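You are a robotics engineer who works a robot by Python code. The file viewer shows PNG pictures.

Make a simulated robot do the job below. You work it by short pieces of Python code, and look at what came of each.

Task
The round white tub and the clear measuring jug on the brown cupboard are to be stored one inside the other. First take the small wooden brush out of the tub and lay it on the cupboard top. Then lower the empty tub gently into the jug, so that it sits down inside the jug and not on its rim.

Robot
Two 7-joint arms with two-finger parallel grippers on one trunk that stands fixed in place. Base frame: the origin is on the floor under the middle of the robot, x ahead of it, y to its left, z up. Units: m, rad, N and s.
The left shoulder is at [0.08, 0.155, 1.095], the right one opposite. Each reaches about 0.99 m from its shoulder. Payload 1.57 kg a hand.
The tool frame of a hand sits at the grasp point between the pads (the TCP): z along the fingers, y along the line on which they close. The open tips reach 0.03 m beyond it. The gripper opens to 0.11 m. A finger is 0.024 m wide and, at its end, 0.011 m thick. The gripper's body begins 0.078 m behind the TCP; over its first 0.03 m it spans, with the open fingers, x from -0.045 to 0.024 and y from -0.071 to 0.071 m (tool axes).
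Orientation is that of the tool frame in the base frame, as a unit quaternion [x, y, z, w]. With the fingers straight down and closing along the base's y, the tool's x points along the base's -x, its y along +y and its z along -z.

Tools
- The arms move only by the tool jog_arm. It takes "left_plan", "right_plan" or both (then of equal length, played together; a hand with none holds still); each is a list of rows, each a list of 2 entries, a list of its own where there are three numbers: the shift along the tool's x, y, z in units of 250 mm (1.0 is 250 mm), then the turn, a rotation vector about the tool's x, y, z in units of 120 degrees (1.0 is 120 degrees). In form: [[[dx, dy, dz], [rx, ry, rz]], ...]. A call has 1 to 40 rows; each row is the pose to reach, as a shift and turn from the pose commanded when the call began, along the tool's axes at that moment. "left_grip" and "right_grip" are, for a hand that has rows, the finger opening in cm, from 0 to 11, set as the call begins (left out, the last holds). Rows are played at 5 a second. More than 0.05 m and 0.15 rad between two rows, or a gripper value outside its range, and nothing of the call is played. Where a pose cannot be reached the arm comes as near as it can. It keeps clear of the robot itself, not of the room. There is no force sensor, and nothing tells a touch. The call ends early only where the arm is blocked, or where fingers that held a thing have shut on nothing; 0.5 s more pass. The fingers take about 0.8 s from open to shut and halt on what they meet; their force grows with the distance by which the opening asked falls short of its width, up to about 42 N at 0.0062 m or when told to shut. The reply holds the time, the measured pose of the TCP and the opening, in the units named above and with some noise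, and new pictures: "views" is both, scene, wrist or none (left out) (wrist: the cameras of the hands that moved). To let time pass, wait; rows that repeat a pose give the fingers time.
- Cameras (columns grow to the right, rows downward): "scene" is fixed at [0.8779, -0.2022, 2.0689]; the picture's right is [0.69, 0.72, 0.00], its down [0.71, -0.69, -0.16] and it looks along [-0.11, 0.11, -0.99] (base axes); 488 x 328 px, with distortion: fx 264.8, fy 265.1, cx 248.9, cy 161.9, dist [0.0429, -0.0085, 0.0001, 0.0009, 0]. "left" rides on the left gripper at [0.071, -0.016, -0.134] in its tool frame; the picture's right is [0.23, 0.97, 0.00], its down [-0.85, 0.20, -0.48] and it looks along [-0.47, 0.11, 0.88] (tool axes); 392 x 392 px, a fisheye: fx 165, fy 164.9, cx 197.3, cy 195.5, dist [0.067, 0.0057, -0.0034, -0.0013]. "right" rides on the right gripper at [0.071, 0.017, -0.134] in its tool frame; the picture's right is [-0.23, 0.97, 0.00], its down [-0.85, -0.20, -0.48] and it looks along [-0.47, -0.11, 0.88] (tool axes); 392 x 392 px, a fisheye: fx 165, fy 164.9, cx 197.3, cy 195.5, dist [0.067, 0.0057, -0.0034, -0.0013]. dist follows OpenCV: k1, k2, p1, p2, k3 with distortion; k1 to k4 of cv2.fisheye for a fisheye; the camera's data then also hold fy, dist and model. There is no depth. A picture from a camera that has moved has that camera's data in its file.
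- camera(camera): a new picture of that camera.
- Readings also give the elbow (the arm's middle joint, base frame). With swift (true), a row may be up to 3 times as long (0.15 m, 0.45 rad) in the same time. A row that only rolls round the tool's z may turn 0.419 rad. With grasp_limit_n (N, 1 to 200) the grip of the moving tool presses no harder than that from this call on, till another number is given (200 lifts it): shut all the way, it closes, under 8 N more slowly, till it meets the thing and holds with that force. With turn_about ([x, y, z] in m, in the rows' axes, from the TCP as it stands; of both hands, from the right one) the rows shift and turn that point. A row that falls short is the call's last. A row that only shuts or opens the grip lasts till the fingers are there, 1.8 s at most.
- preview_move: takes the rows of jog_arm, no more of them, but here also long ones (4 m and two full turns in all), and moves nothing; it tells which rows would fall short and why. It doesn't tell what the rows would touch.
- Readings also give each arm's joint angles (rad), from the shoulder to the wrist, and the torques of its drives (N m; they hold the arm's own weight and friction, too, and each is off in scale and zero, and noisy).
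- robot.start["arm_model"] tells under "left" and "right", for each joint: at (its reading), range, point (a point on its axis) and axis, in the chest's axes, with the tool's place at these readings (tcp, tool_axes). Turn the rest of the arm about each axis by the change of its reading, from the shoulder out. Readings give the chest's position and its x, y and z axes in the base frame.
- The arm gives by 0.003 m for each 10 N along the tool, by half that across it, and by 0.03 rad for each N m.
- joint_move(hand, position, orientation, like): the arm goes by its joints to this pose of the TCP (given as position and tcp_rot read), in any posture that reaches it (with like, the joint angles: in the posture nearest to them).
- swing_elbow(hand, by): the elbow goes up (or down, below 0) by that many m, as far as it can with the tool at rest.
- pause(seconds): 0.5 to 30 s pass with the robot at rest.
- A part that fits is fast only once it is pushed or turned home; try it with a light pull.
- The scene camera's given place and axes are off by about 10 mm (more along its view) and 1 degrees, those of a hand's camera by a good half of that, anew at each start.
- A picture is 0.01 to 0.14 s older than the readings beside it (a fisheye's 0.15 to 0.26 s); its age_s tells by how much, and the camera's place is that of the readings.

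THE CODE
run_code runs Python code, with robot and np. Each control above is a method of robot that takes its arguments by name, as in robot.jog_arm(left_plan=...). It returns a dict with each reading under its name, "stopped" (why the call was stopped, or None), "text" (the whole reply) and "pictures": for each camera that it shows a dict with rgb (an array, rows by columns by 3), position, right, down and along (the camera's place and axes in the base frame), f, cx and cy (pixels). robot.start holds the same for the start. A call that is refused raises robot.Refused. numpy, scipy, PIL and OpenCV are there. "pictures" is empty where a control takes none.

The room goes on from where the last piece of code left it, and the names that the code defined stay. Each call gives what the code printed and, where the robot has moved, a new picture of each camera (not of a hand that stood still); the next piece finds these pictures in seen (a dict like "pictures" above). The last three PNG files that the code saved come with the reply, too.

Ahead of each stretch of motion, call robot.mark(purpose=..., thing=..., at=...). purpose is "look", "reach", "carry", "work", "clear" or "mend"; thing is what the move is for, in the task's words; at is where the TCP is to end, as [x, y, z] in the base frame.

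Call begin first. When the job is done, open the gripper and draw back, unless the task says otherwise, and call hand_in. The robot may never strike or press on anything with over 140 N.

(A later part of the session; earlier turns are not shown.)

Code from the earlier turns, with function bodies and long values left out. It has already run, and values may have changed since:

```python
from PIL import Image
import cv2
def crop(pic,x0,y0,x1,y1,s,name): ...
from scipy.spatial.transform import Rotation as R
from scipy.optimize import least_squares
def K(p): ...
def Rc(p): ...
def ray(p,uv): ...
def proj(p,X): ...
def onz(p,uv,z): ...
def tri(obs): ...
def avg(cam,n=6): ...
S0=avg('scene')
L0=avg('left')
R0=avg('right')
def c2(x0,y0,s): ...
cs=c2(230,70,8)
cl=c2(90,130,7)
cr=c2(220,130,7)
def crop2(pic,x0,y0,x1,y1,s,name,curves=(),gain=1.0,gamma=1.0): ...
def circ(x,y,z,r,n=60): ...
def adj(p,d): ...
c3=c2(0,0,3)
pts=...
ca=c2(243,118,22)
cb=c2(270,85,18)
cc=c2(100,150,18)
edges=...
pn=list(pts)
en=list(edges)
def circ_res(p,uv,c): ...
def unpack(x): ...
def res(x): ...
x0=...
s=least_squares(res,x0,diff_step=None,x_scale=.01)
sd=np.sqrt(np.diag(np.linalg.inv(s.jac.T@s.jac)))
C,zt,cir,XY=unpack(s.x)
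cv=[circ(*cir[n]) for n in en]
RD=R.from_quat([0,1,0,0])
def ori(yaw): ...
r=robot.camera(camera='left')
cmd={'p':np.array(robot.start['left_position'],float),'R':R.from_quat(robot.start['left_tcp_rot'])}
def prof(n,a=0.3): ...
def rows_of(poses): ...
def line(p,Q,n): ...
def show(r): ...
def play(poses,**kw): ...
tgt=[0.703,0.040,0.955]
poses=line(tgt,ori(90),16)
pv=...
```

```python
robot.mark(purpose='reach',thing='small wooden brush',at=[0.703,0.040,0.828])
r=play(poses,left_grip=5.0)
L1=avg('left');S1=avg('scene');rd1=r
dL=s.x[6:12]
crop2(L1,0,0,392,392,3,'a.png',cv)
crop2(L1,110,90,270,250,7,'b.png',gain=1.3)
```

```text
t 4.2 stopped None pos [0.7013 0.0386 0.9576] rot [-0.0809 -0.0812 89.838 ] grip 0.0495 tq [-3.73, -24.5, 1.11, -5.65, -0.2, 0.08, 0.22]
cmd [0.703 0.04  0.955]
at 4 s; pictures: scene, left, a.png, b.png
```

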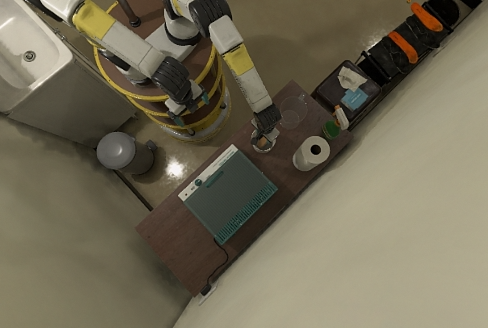

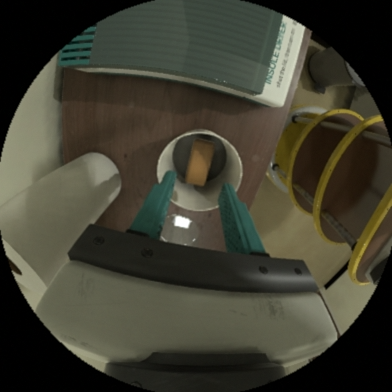

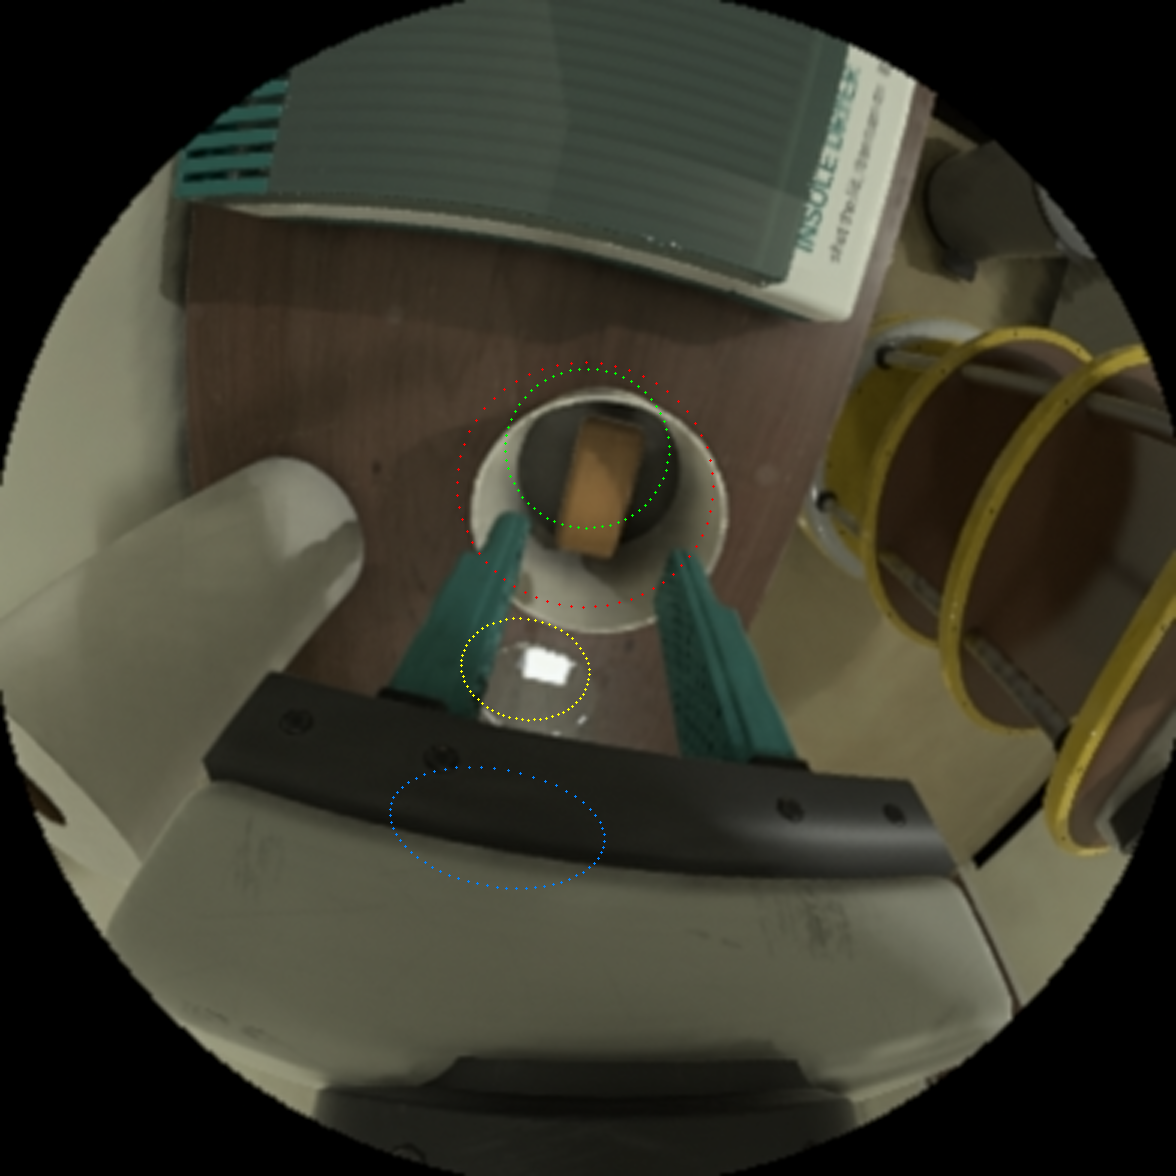

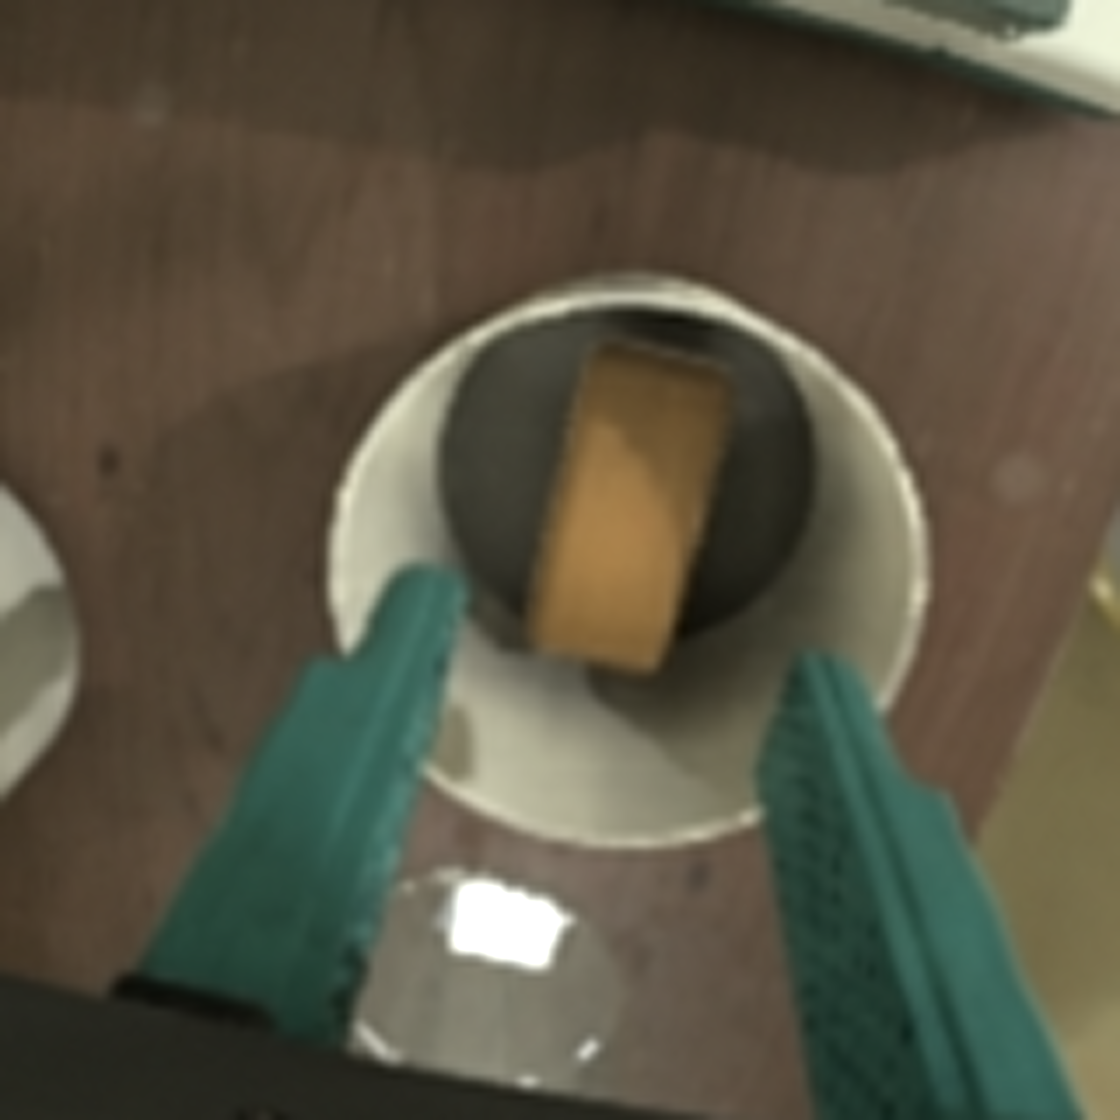

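```python
print({k:v for k,v in L1.items() if k not in('rgb','flt')})
print({k:v for k,v in L0.items() if k not in('rgb','flt')})
# nominal mount
Rt0=R.from_quat(robot.start['left_tcp_rot']); Pl=robot.start['pictures']['left']
mp=Rt0.inv().apply(Pl['position']-np.array(robot.start['left_position'])); mR=Rt0.inv().as_matrix()@Rc(Pl)
print(mp,mR)
def toolpose(p):
    Rt=Rc(p)@mR.T; return p['position']-Rt@mp,Rt
print(toolpose(L1),toolpose(L0))
def seg(a,b,n=15): return np.linspace(a,b,n)
def fing(p,w):
    t,Rt=toolpose(p); out=[]
    for sg in(-1,1):
        y0,y1=sg*w/2,sg*(w/2+.011)
        c=[[.012,y0,.03],[.012,y1,.03],[-.012,y1,.03],[-.012,y0,.03]]
        X=np.concatenate([seg(c[i],c[(i+1)%4],6) for i in range(4)]+[seg(q,[q[0],q[1],-.07],21) for q in (c[0],c[1],c[3])])
        out.append(X@Rt.T+t)
    return out
crop2(L1,120,155,280,265,8,'a.png',fing(L1,.0497),gain=1.5)
crop2(L0,60,150,320,275,5,'b.png',fing(L0,.11),gain=1.5)
crop2(S1,230,90,300,160,14,'c.png',gain=1.6)
```

```text
{'position': array([ 0.7172, -0.0335,  1.091 ]), 'right': array([-0.9744, -0.2247, -0.0015]), 'down': array([-0.1981,  0.8554,  0.4788]), 'along': array([-0.1063,  0.4668, -0.8779]), 'f': 165.0, 'cx': 197.3, 'cy': 195.5, 'fy': 164.9, 'dist': array([ 0.067 ,  0.0057, -0.0034, -0.0013]), 'model': 'fisheye', 'age_s': 0.236}
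{'position': array([0.452 , 0.2434, 1.3644]), 'right': array([-0.2278,  0.9737,  0.0001]), 'down': array([0.8556, 0.2001, 0.4775]), 'along': array([ 0.4649,  0.1089, -0.8787]), 'f': 165.0, 'cx': 197.3, 'cy': 195.5, 'fy': 164.9, 'dist': array([ 0.067 ,  0.0057, -0.0034, -0.0013]), 'model': 'fisheye', 'age_s': 0.236}
[ 0.0705 -0.0171 -0.1331] [[ 0.2278 -0.8556 -0.4649]
 [ 0.9737  0.2011  0.1071]
 [ 0.0018 -0.4771  0.8789]]
(array([0.7002, 0.0373, 0.958 ]), array([[-0.0031, -1.    , -0.0007],
       [-1.    ,  0.0031,  0.0018],
       [-0.0018,  0.0007, -1.    ]])) (array([0.5225, 0.2608, 1.2313]), array([[-1.   , -0.   ,  0.   ],
       [ 0.   ,  1.   ,  0.002],
       [ 0.   ,  0.002, -1.   ]]))
at 4 s; pictures: a.png, b.png, c.png
```

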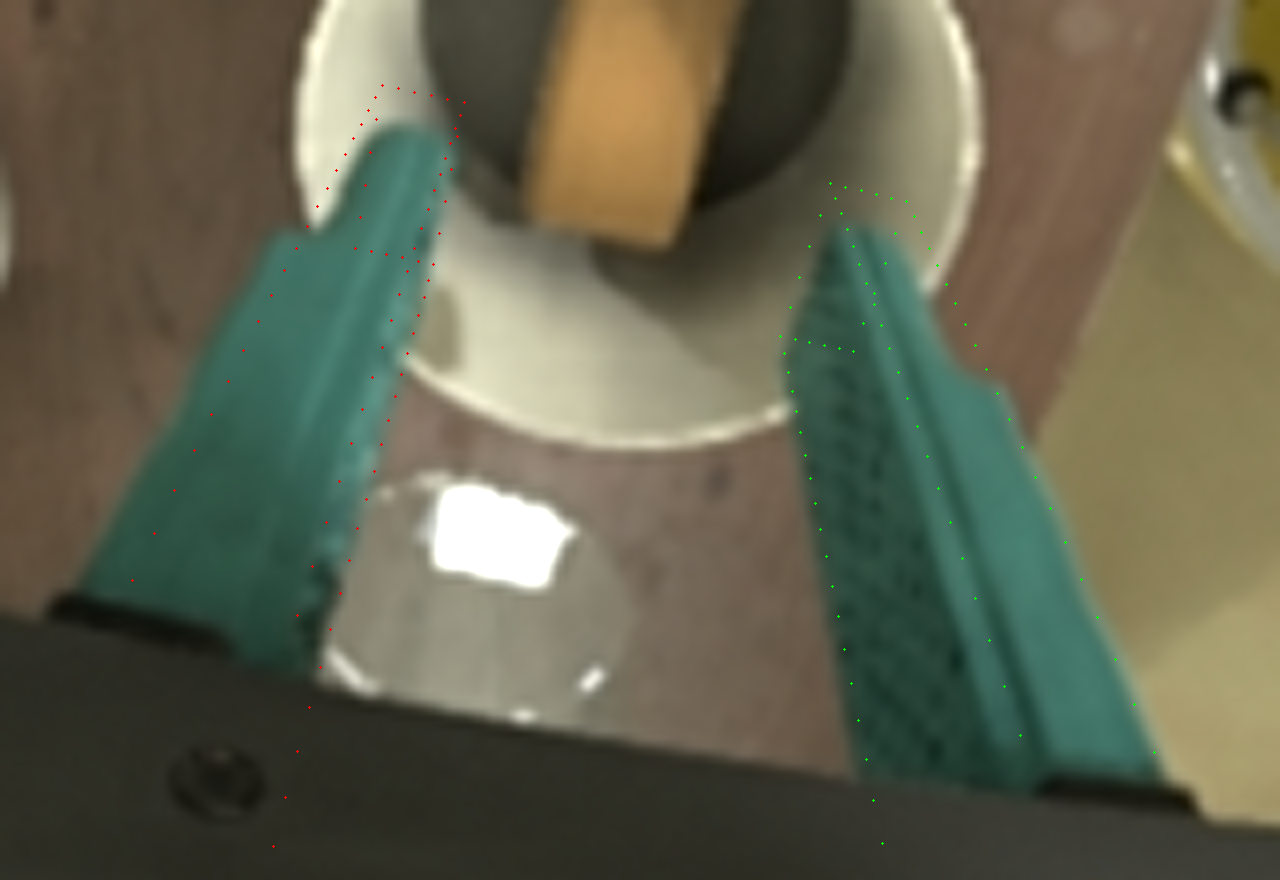

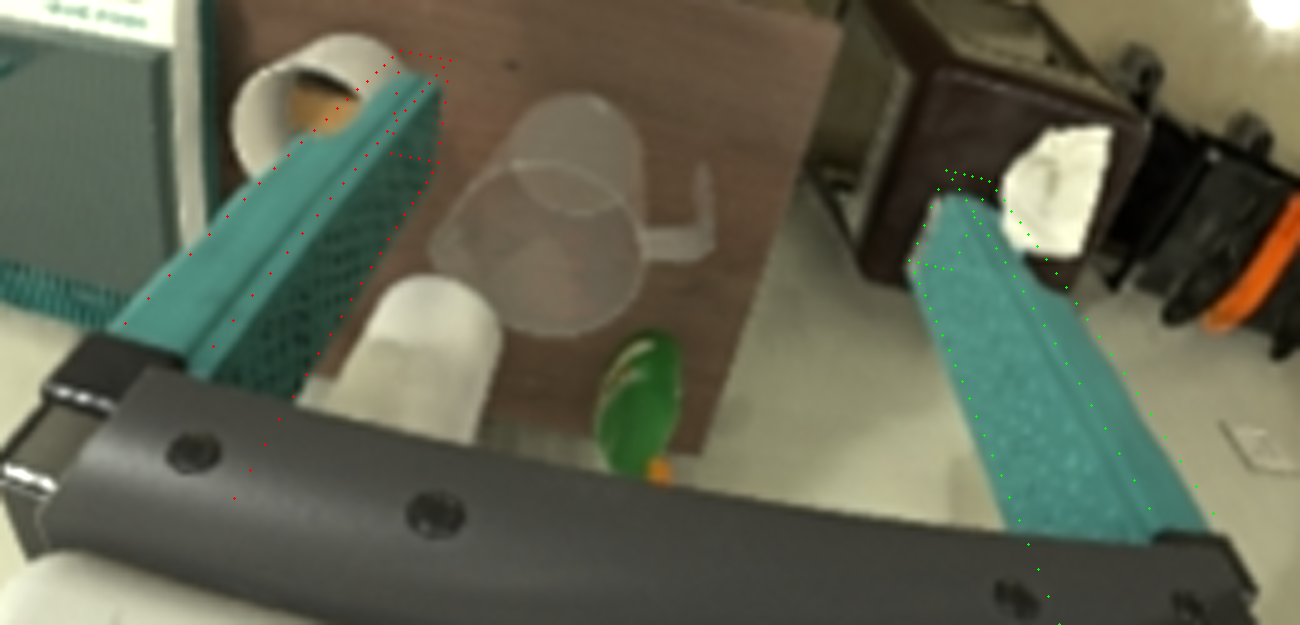

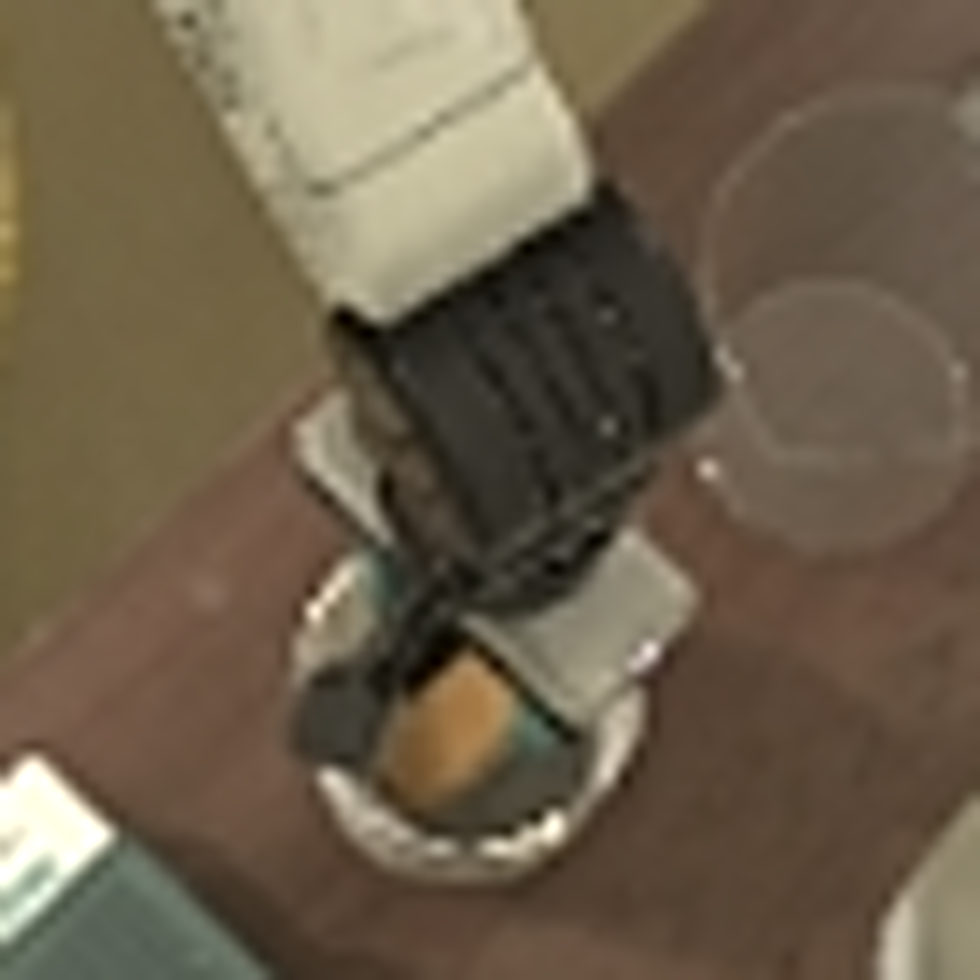

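```python
from scipy.ndimage import map_coordinates
mp=np.array([.071,-.016,-.134])
def adjL(p,d,e=np.zeros(6)):
    t,Rt=toolpose(p); t=t+e[:3]; Rt=R.from_rotvec(e[3:]).as_matrix()@Rt
    q=dict(p); M=Rt@R.from_rotvec(d[3:]).as_matrix()@mR
    q['position']=t+Rt@(mp+d[:3]); q['right'],q['down'],q['along']=M[:,0],M[:,1],M[:,2]; q['tool']=(t,Rt); return q
def edge_pts(p,X,Xout,sign,rng=2.5,ch=None,minG=4,ridge=False):
    g=p['flt'].mean(2) if ch is None else p['flt']@np.array(ch)
    U=proj(p,X); N=proj(p,Xout)-U; T=np.gradient(U,axis=0); T/=np.linalg.norm(T,axis=1)[:,None]
    N=N-T*(N*T).sum(1)[:,None]; N/=np.linalg.norm(N,axis=1)[:,None]; out=[]
    for u,n in zip(U,N):
        ts=np.arange(-rng-1,rng+1.01,.1); Q=u+ts[:,None]*n
        v=map_coordinates(g,[Q[:,1],Q[:,0]],order=3,mode='nearest')
        d=(2*v[10:-10]-v[:-20]-v[20:]) if ridge else sign*(v[15:-5]-v[5:-15])
        i=np.argmax(d)
        if 0<i<len(d)-1 and d[i]>minG: out.append(Q[10+i])
    return out
d1=c2(110,90,7)
pts['dark']['L1']=d1(697,875); pts['light']['L1']=d1(1017,478)
edges['tubtop']+=[('L1',d1(*u)) for u in [(328,560),(345,480),(400,398),(480,330),(780,325),(860,400),(912,490),(930,580),(912,665),(720,833),(630,850),(540,836),(460,798)]]
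edges['tubbot']+=[('L1',d1(*u)) for u in [(630,273),(590,277),(680,279)]]
edges['tubfloor']=[('L1',d1(*u)) for u in [(438,460),(450,395),(448,535),(505,615),(710,628),(780,562),(812,490),(810,420),(780,355)]]+[('S',ca(*u)) for u in [(222,520),(260,415),(340,355),(420,338),(635,470),(650,560),(625,640)]]
edges['tubin']=[('L1',d1(*u)) for u in [(630,305),(560,312),(700,314),(500,335),(750,335)]]+[('L',cc(*u)) for u in [(400,250),(480,280),(550,335)]]
bpts={'b0':{'S':ca(285,555),'L1':d1(738,372)},'b1':{'S':ca(510,355),'L1':d1(662,676)},'b2':{'S':ca(608,440),'L1':d1(526,654)},'b3':{'S':ca(385,655),'L1':d1(591,340)}}
views={'L':L0,'L1':L1}
f1=c2(120,155,8);f0=c2(60,150,5)
# inner far edges of the fingers: (view, half opening, pixel)
fl=[('L1',.0248,f1(800,470)),('L1',.0248,f1(850,760)),('L1',-.0248,f1(372,480)),('L1',-.0248,f1(320,660)),('L',.055,f0(940,360)),('L',.055,f0(1003,520)),('L',-.055,f0(385,250)),('L',-.055,f0(305,385))]
def line_res(p,uv,A,B):
    d=ray(p,uv)[0]; n=np.cross(A-p['position'],B-p['position']); return d@n/np.linalg.norm(n)*p['f']
def unpack(x):
    C={'S':adj(S0,x[0:6]),'R':adj(R0,x[12:18])}
    zt=x[18]; tx,ty,th,tr,tb,jx,jy,jh,jr,jb,fz,fr,ti,bh=x[19:33]
    cir={'tubtop':(tx,ty,zt+th,tr),'tubbot':(tx,ty,zt,tb),'jugtop':(jx,jy,zt+jh,jr),'jugbot':(jx,jy,zt,jb),'tubfloor':(tx,ty,zt+fz,fr),'tubin':(tx,ty,zt+th,ti)}
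    i=33
    for n,p in views.items(): C[n]=adjL(p,x[6:12],x[i:i+6]); i+=6
    B=np.c_[x[i:i+8].reshape(4,2),np.full(4,zt+bh)]; i+=8
    return C,zt,cir,x[i:].reshape(-1,2),B
def res(x):
    C,zt,cir,XY,B=unpack(x)
    r=list(x[:18]/np.array([.008]*3+[.012]*3+([.004]*3+[.008]*3)*2))
    r+=list(x[33:33+6*len(views)]/np.array(([.0007]*3+[.0015]*3)*len(views)))
    for n,xy in zip(pts,XY):
        for c,uv in pts[n].items(): r+=list((proj(C[c],[xy[0],xy[1],zt])[0]-uv)/.4)
    for n,X in zip(bpts,B):
        for c,uv in bpts[n].items(): r+=list((proj(C[c],X)[0]-uv)/.6)
    for n in edges:
        for c,uv in edges[n]: r.append(circ_res(C[c],uv,cir[n])/.4)
    for c,h,uv in fl:
        t,Rt=C[c]['tool']; r.append(line_res(C[c],uv,t+Rt@[-.011,h,0],t+Rt@[-.012,h,-.05])/.8)
    return np.array(r)
def solve():
    global s,C,zt,cir,XY,B
    x0=np.r_[np.zeros(18),.785,.703,.045,.087,.058,.05,.714,.218,.145,.06,.05,.004,.048,.056,.03,np.zeros(6*len(views)),np.concatenate([onz(S0,bpts[n]['S'],.81)[0,:2] for n in bpts]),np.concatenate([onz(dict(S=S0,**views)[list(pts[n])[0]],list(pts[n].values())[0],.785)[0,:2] for n in pts])]
    s=least_squares(res,x0,x_scale=.01,loss='soft_l1',max_nfev=25)
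    sd=np.sqrt(np.diag(np.linalg.inv(s.jac.T@s.jac)))
    print(s.cost,len(s.fun));print(s.x[:18].reshape(3,6));print('zt tx ty th tr tb jx jy jh jr jb fz fr ti bh');print(s.x[18:33]);print(sd[18:33]);print(s.x[33:33+6*len(views)].reshape(-1,6))
    C,zt,cir,XY,B=unpack(s.x);print(XY);print(B,B.mean(0))
solve()
cv=[circ(*cir[n]) for n in cir]
crop2(C['L1'],110,90,270,250,7,'b.png',cv+[B],gain=1.3)
print('front edge',onz(C['L1'],[d1(1115,525),d1(985,830),c3(880,270)],zt))
```

```text
42.950697726866245 198
[[-0.0049 -0.0042 -0.0153 -0.0045  0.0055 -0.0028]
 [ 0.0026 -0.0009  0.0015  0.0048 -0.0026 -0.0061]
 [-0.0016  0.0054  0.0051 -0.0074 -0.0055  0.0153]]
zt tx ty th tr tb jx jy jh jr jb fz fr ti bh
[0.8001 0.6986 0.0404 0.088  0.0565 0.0503 0.707  0.2151 0.1456 0.0587 0.0495 0.003  0.0484 0.0534 0.0499]
[0.0047 0.0009 0.0009 0.0016 0.0005 0.0006 0.0011 0.001  0.0015 0.0005 0.0005 0.0029 0.0006 0.0005 0.0104]
[[ 0.0001  0.0001  0.0001 -0.0008 -0.0002  0.0001]
 [ 0.     -0.0002 -0.0001 -0.0001  0.0006  0.0001]]
[[ 0.5664  0.377 ]
 [ 0.6478  0.157 ]
 [ 0.5983  0.0161]
 [ 0.9766  0.3809]
 [ 0.5762 -0.6617]
 [ 0.9838 -0.662 ]]
[[0.6846 0.0013 0.8501]
 [0.683  0.0722 0.8501]
 [0.7142 0.0741 0.8501]
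 [0.7155 0.002  0.8501]] [0.6993 0.0374 0.8501]
front edge [[ 0.566   0.0206  0.8001]
 [ 0.5657  0.1216  0.8001]
 [ 0.5704 -0.1244  0.8001]]
at 4 s; pictures: b.png
```

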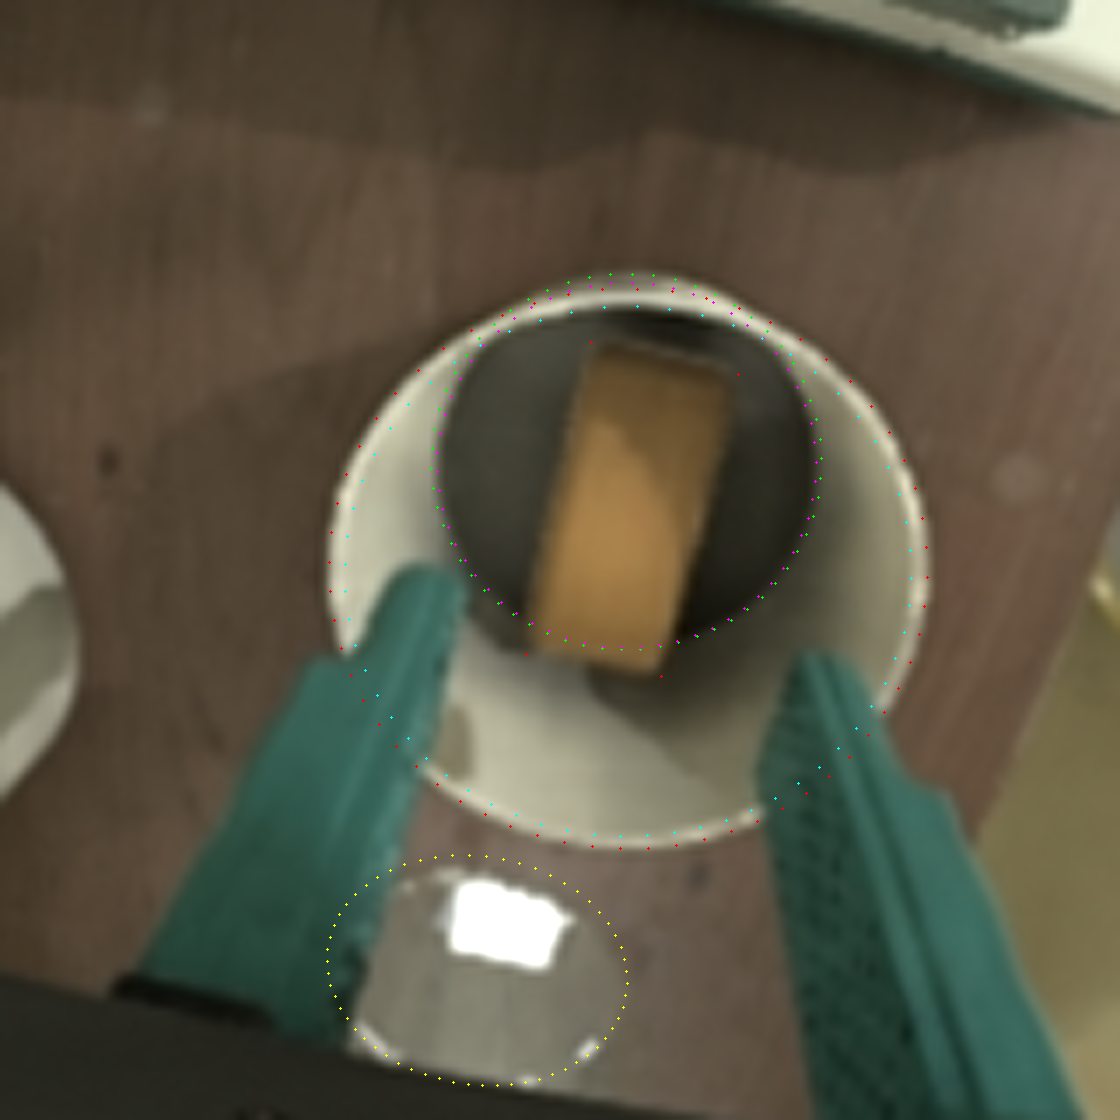

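```python
R1=avg('right')
def poly(Bx): return np.concatenate([seg(Bx[i],Bx[(i+1)%4],14) for i in range(4)])
Bs=[onz(C['L1'],[bpts[n]['L1'] for n in bpts],zt+h) for h in (.025,.035,.045)]
for b in Bs: print(b.mean(0),np.ptp(b,axis=0))
crop2(C['L'],105,152,145,192,22,'a.png',[poly(b) for b in Bs],gain=1.5)
R1a=adj(R1,s.x[12:18])
crop2(R1a,220,130,360,290,7,'b.png',fing(L1,.0497)+cv[:3],gain=1.3)
crop2(C['L1'],165,125,235,200,13,'c.png',gain=2,gamma=.8)
```

```text
[0.6973 0.0449 0.8251] [0.0363 0.0808 0.    ]
[0.6981 0.0418 0.8351] [0.0349 0.0777 0.    ]
[0.6989 0.0387 0.8451] [0.0335 0.0746 0.    ]
at 4 s; pictures: a.png, b.png, c.png
```

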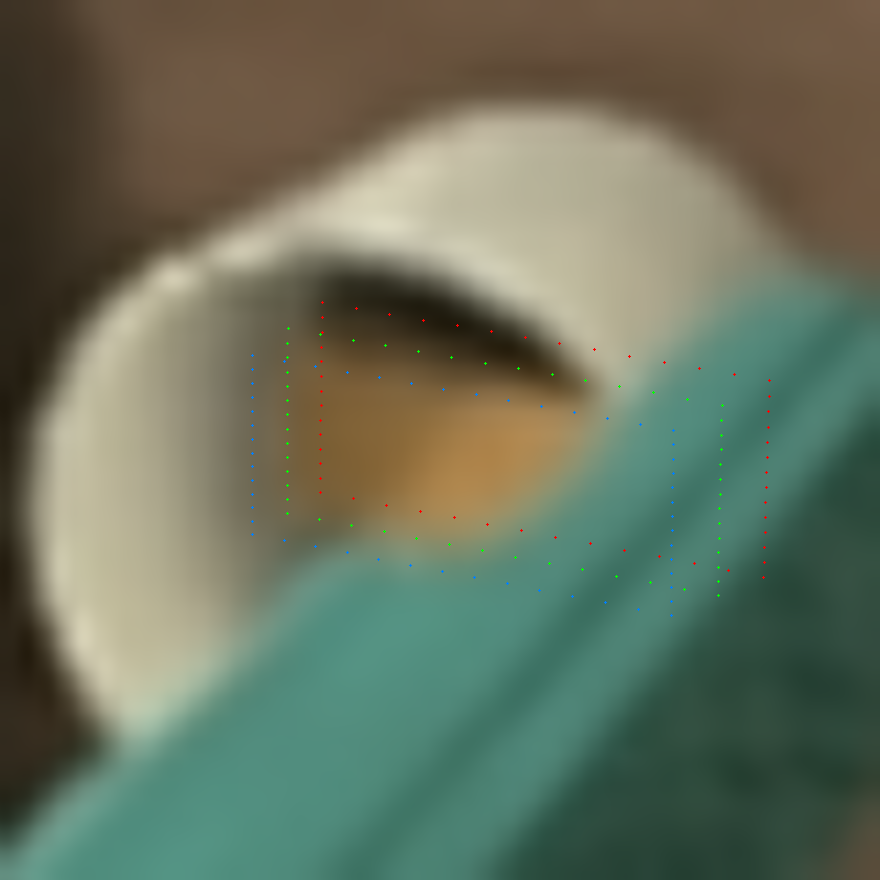

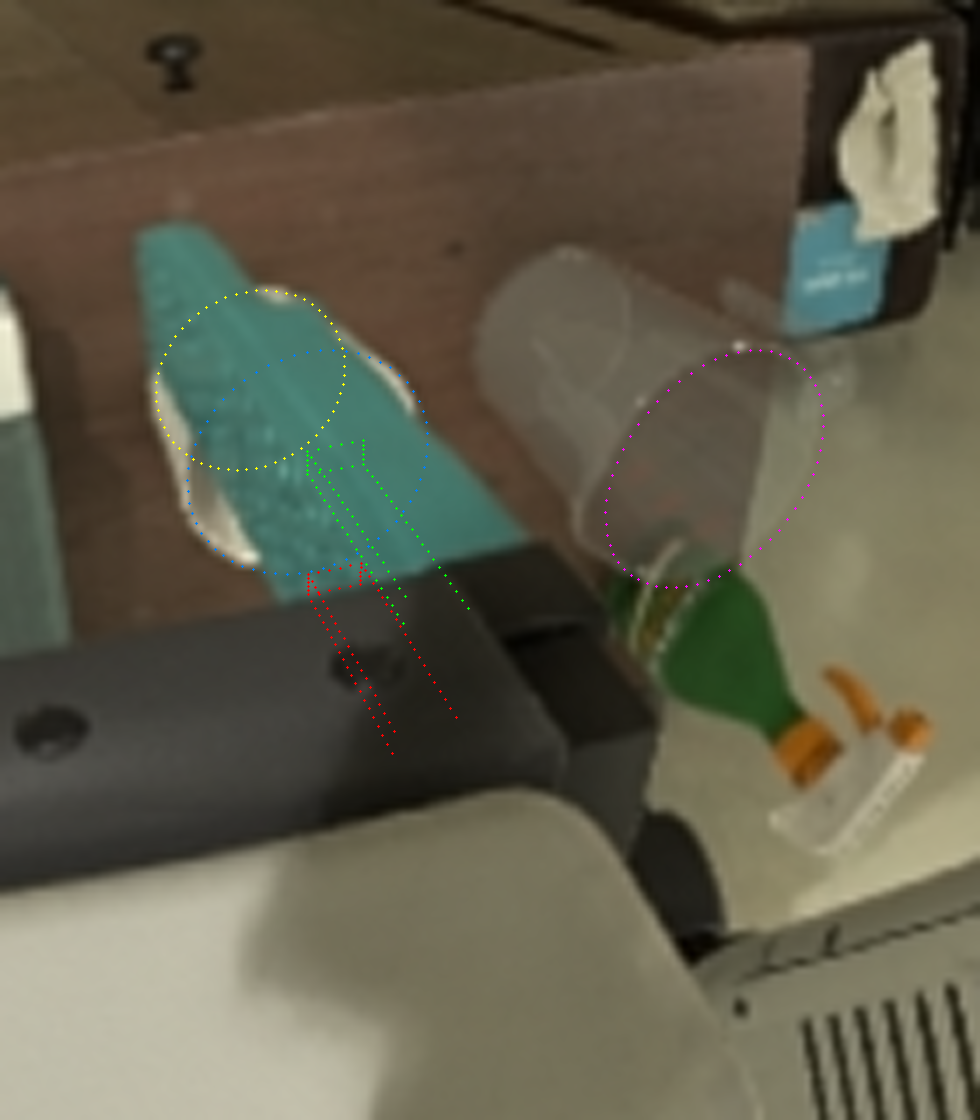

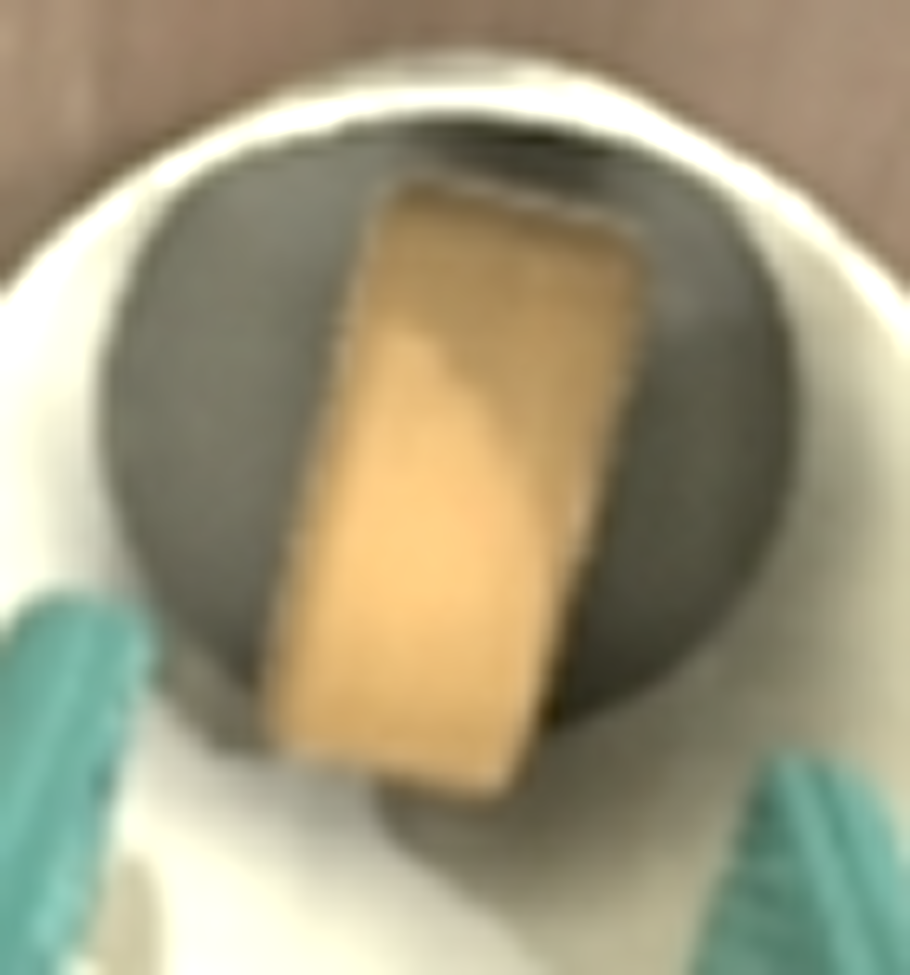

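```python
cmd['p']=toolpose(L1)[0]
robot.mark(purpose='reach',thing='small wooden brush',at=[0.698,0.042,0.844])
r=play(line([.698,.042,.844],ori(91),8))
L2=avg('left'); print(toolpose(L2)[0])
L2a=adjL(L2,s.x[6:12])
Bx=onz(C['L1'],[bpts[n]['L1'] for n in bpts],zt+.034)
crop2(L2a,60,60,340,280,4,'a.png',cv+[poly(Bx)],gain=1.3)
```

```text
t 6.3 stopped None pos [0.698  0.0427 0.8421] rot [ 0.0011  0.1621 90.8104] grip 0.0495 tq [-3.81, -26.02, 0.84, -5.08, -0.2, 0.03, 0.21]
cmd [0.698 0.042 0.844]
[0.6984 0.0426 0.8437]
at 6 s; pictures: scene, left, a.png
```

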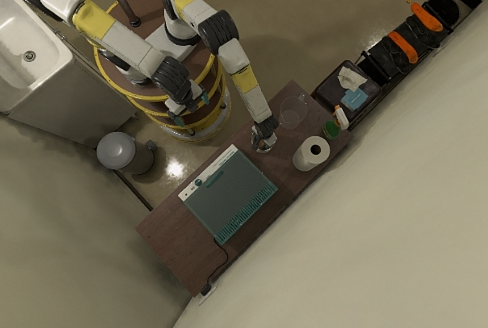

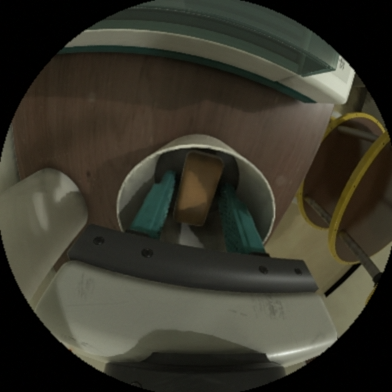

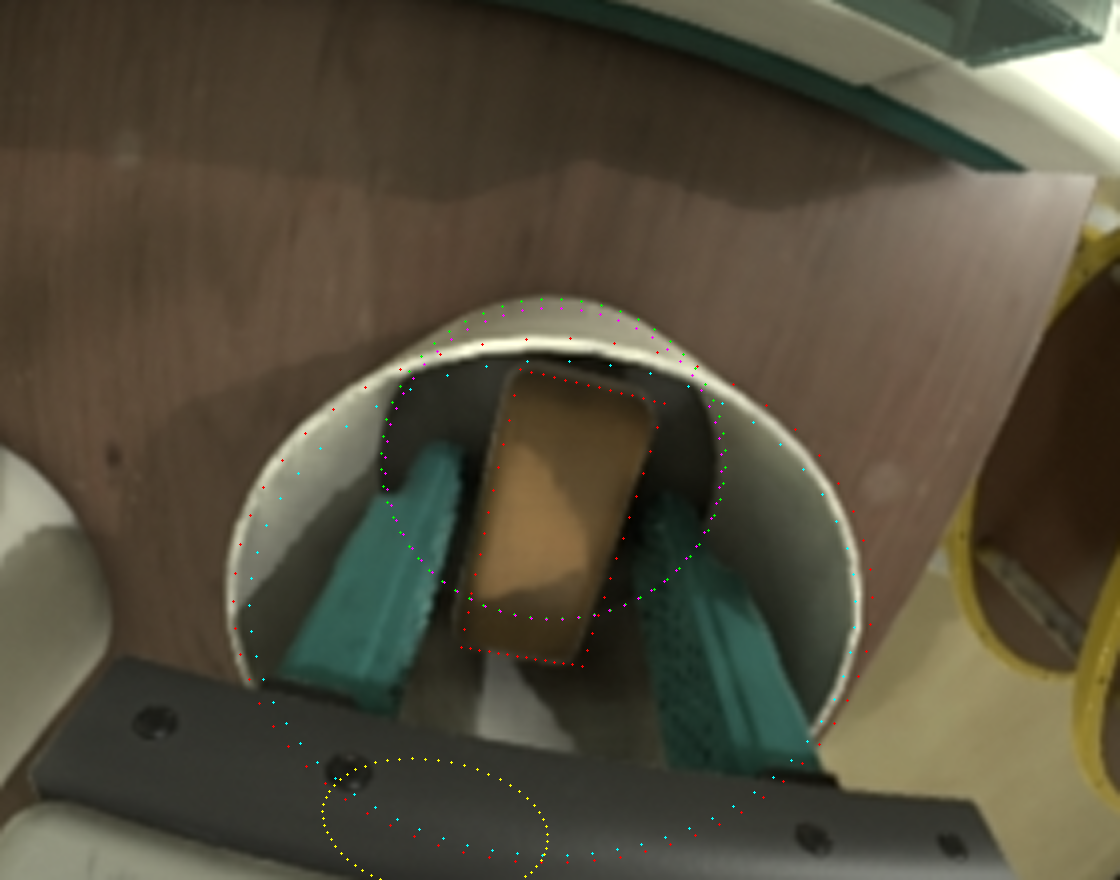

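```python
r=play([(cmd['p'],cmd['R'])],left_grip=0,grasp_limit_n=15)
L3=avg('left',3)
crop2(L3,60,60,340,280,4,'a.png',gain=1.5)
```

```text
t 8.4 stopped None pos [0.6994 0.0439 0.8441] rot [ 0.1644  0.323  90.8109] grip 0.0335 tq [-3.57, -25.67, 1.03, -5.17, -0.21, 0.19, 0.26]
cmd [0.698 0.042 0.844]
at 8 s; pictures: scene, left, a.png
```

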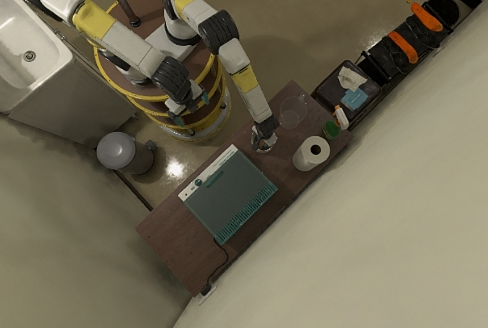

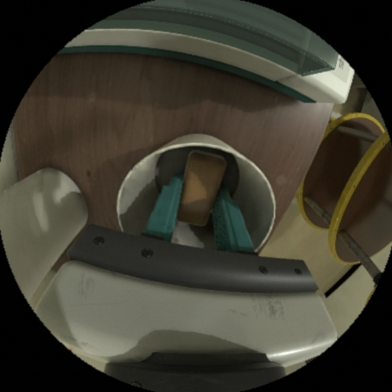

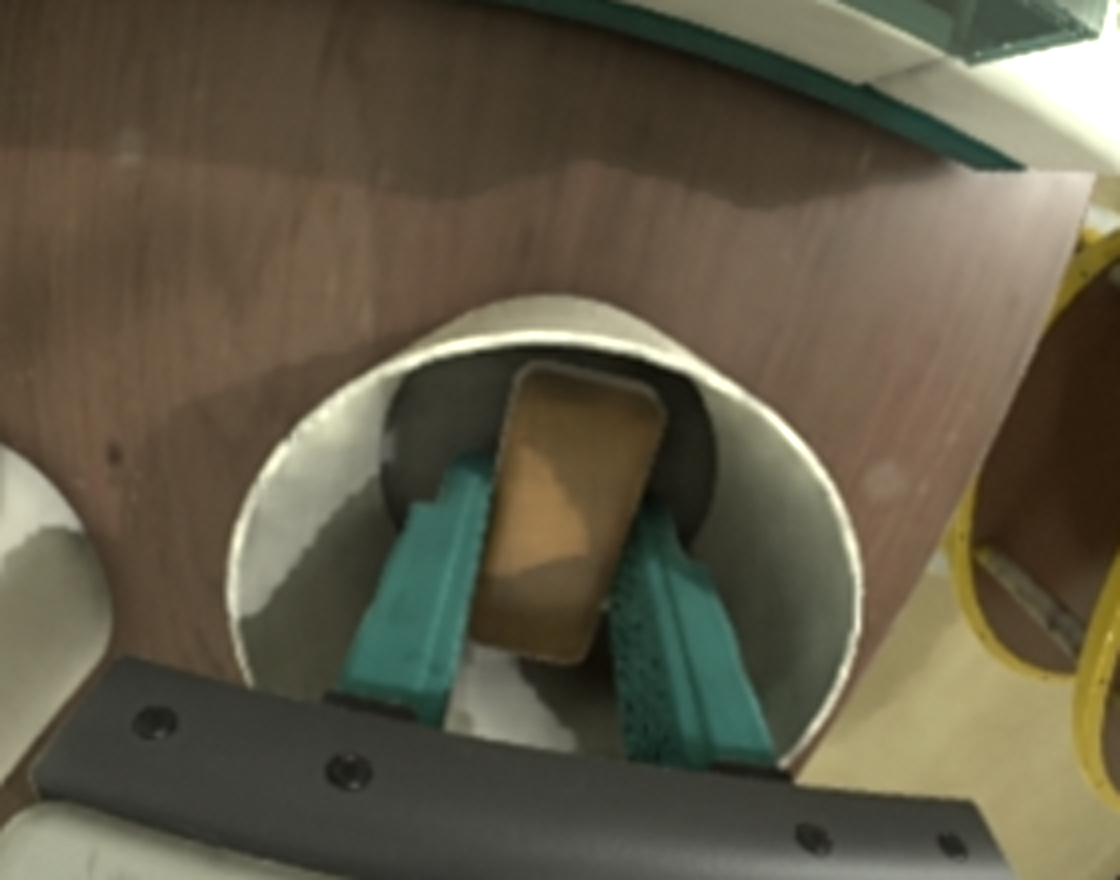

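```python
d2=c2(60,60,4)
views['L2']=L2
pts['light']['L2']=d2(882,482)
pts['dark2']={'L1':d1(109,461),'L2':d2(114,456)}
pts['light2']={'L1':d1(152,106),'L2':d2(128,149)}
def arc(c,a0,a1,n,dr=0):
    t=np.radians(np.linspace(a0,a1,n)); return np.c_[c[0]+(c[3]+dr)*np.cos(t),c[1]+(c[3]+dr)*np.sin(t),np.full(n,c[2])]
def auto(p,c,a0,a1,n,sign,**k): return edge_pts(p,arc(c,a0,a1,n),arc(c,a0,a1,n,.002),sign,**k)
edges['tubtop']+=[('L2',u) for u in auto(L2a,cir['tubtop'],165,375,15,-1,rng=3.5)]
edges['tubin']+=[('L2',u) for u in auto(L2a,cir['tubin'],260,290,4,1,rng=3.5)]
edges['tubbot']+=[('L2',u) for u in auto(L2a,cir['tubbot'],240,315,6,-1)]
edges['tubfloor']+=[('L2',u) for u in auto(L2a,cir['tubfloor'],185,215,3,1)+auto(L2a,cir['tubfloor'],-10,20,3,1)]
solve()
cv=[circ(*cir[n]) for n in cir]
crop2(C['L2'],60,60,340,280,4,'a.png',cv,gain=1.3)
def blend(segs,n):
    # segs: (shift, yaw change, first row, last row) overlapping smooth steps
    out=[]
    for i in range(1,n+1):
        p=cmd['p'].copy(); y=0
        for d,dy,a,b in segs:
            u=np.clip((i-a)/(b-a),0,1); u=(1-np.cos(np.pi*u))/2
            p=p+np.array(d)*u; y+=dy*u
        out.append((p,R.from_euler('z',y,degrees=True)*cmd['R']))
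    return out
poses=blend([([0,0,.112],0,0,8),([.612-.698,.115-.042,0],-21,6,14),([0,0,-.1145],0,12,22)],22)
for p,Q in poses: print(p)
print(robot.preview_move(left_plan=rows_of(poses))['text'])
```

```text
61.50795464026125 245
[[-0.0038 -0.0041 -0.0086 -0.0053  0.0038 -0.0026]
 [ 0.0028 -0.0011  0.0035  0.0036 -0.005  -0.0061]
 [-0.0011  0.0054  0.005  -0.0067 -0.0035  0.0141]]
zt tx ty th tr tb jx jy jh jr jb fz fr ti bh
[0.7965 0.7001 0.0414 0.0884 0.0567 0.0508 0.7087 0.2171 0.1463 0.0591 0.0498 0.0029 0.049  0.0548 0.0228]
[0.0052 0.0008 0.0009 0.0013 0.0004 0.0005 0.0012 0.0012 0.0014 0.0005 0.0005 0.002  0.0005 0.0004 0.0166]
[[-0.0003  0.0012  0.0003 -0.0001  0.0002  0.0003]
 [ 0.0018 -0.0008  0.0002  0.0006  0.      0.0002]
 [-0.0002  0.0003 -0.0004 -0.0002 -0.     -0.0002]]
[[ 0.5676  0.3802]
 [ 0.6491  0.1588]
 [ 0.599   0.0167]
 [ 0.9808  0.3848]
 [ 0.5764 -0.6658]
 [ 0.9882 -0.6669]
 [ 0.8379  0.0676]
 [ 0.8361 -0.0269]]
[[0.6823 0.0061 0.8193]
 [0.6803 0.0854 0.8193]
 [0.7153 0.0874 0.8193]
 [0.7169 0.0068 0.8193]] [0.6987 0.0464 0.8193]
[0.698  0.042  0.8483]
[0.698  0.042  0.8604]
[0.698  0.042  0.8786]
[0.698 0.042 0.9  ]
[0.698  0.042  0.9214]
[0.698  0.042  0.9396]
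[0.6947 0.0448 0.9517]
[0.6854 0.0527 0.956 ]
[0.6715 0.0645 0.956 ]
[0.655  0.0785 0.956 ]
[0.6385 0.0925 0.956 ]
[0.6246 0.1043 0.956 ]
[0.6153 0.1122 0.9532]
[0.612  0.115  0.9451]
[0.612  0.115  0.9324]
[0.612  0.115  0.9164]
[0.612  0.115  0.8987]
[0.612  0.115  0.8811]
[0.612  0.115  0.8651]
[0.612  0.115  0.8524]
[0.612  0.115  0.8443]
[0.612  0.115  0.8415]
every row is in reach
at 8 s; pictures: scene, a.png
```

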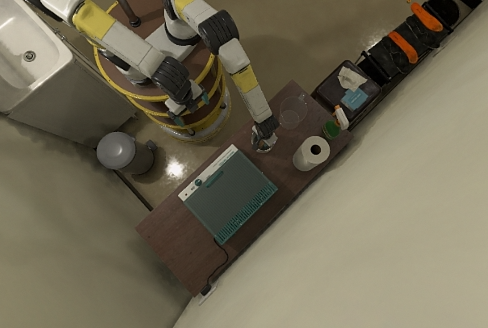

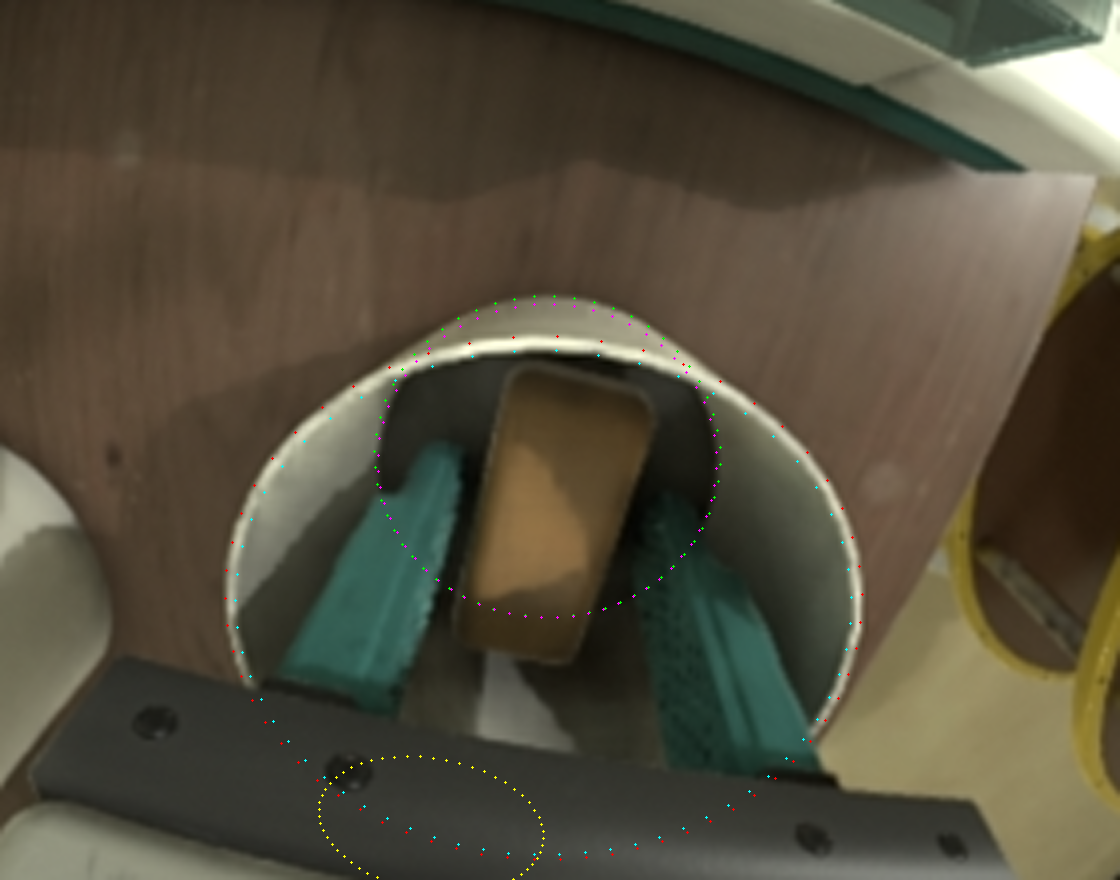

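```python
robot.mark(purpose='carry',thing='small wooden brush',at=[0.612,0.115,0.8415])
r=play(poses)
L4=avg('left');R4=avg('right'); print(toolpose(L4)[0])
crop2(adjL(L4,s.x[6:12]),0,40,340,300,3,'a.png',cv[:4],gain=1.3)
crop2(R4,220,110,380,260,6,'b.png',gain=1.4)
```

```text
t 13.2 stopped None pos [0.6142 0.1169 0.8394] rot [-0.0658 -0.0938 70.0498] grip 0.0335 tq [-3.43, -21.28, 1.94, -3.97, -0.11, 0.18, 0.18]
cmd [0.612  0.115  0.8415]
[0.6125 0.1152 0.8394]
at 13 s; pictures: scene, left, a.png, b.png
```

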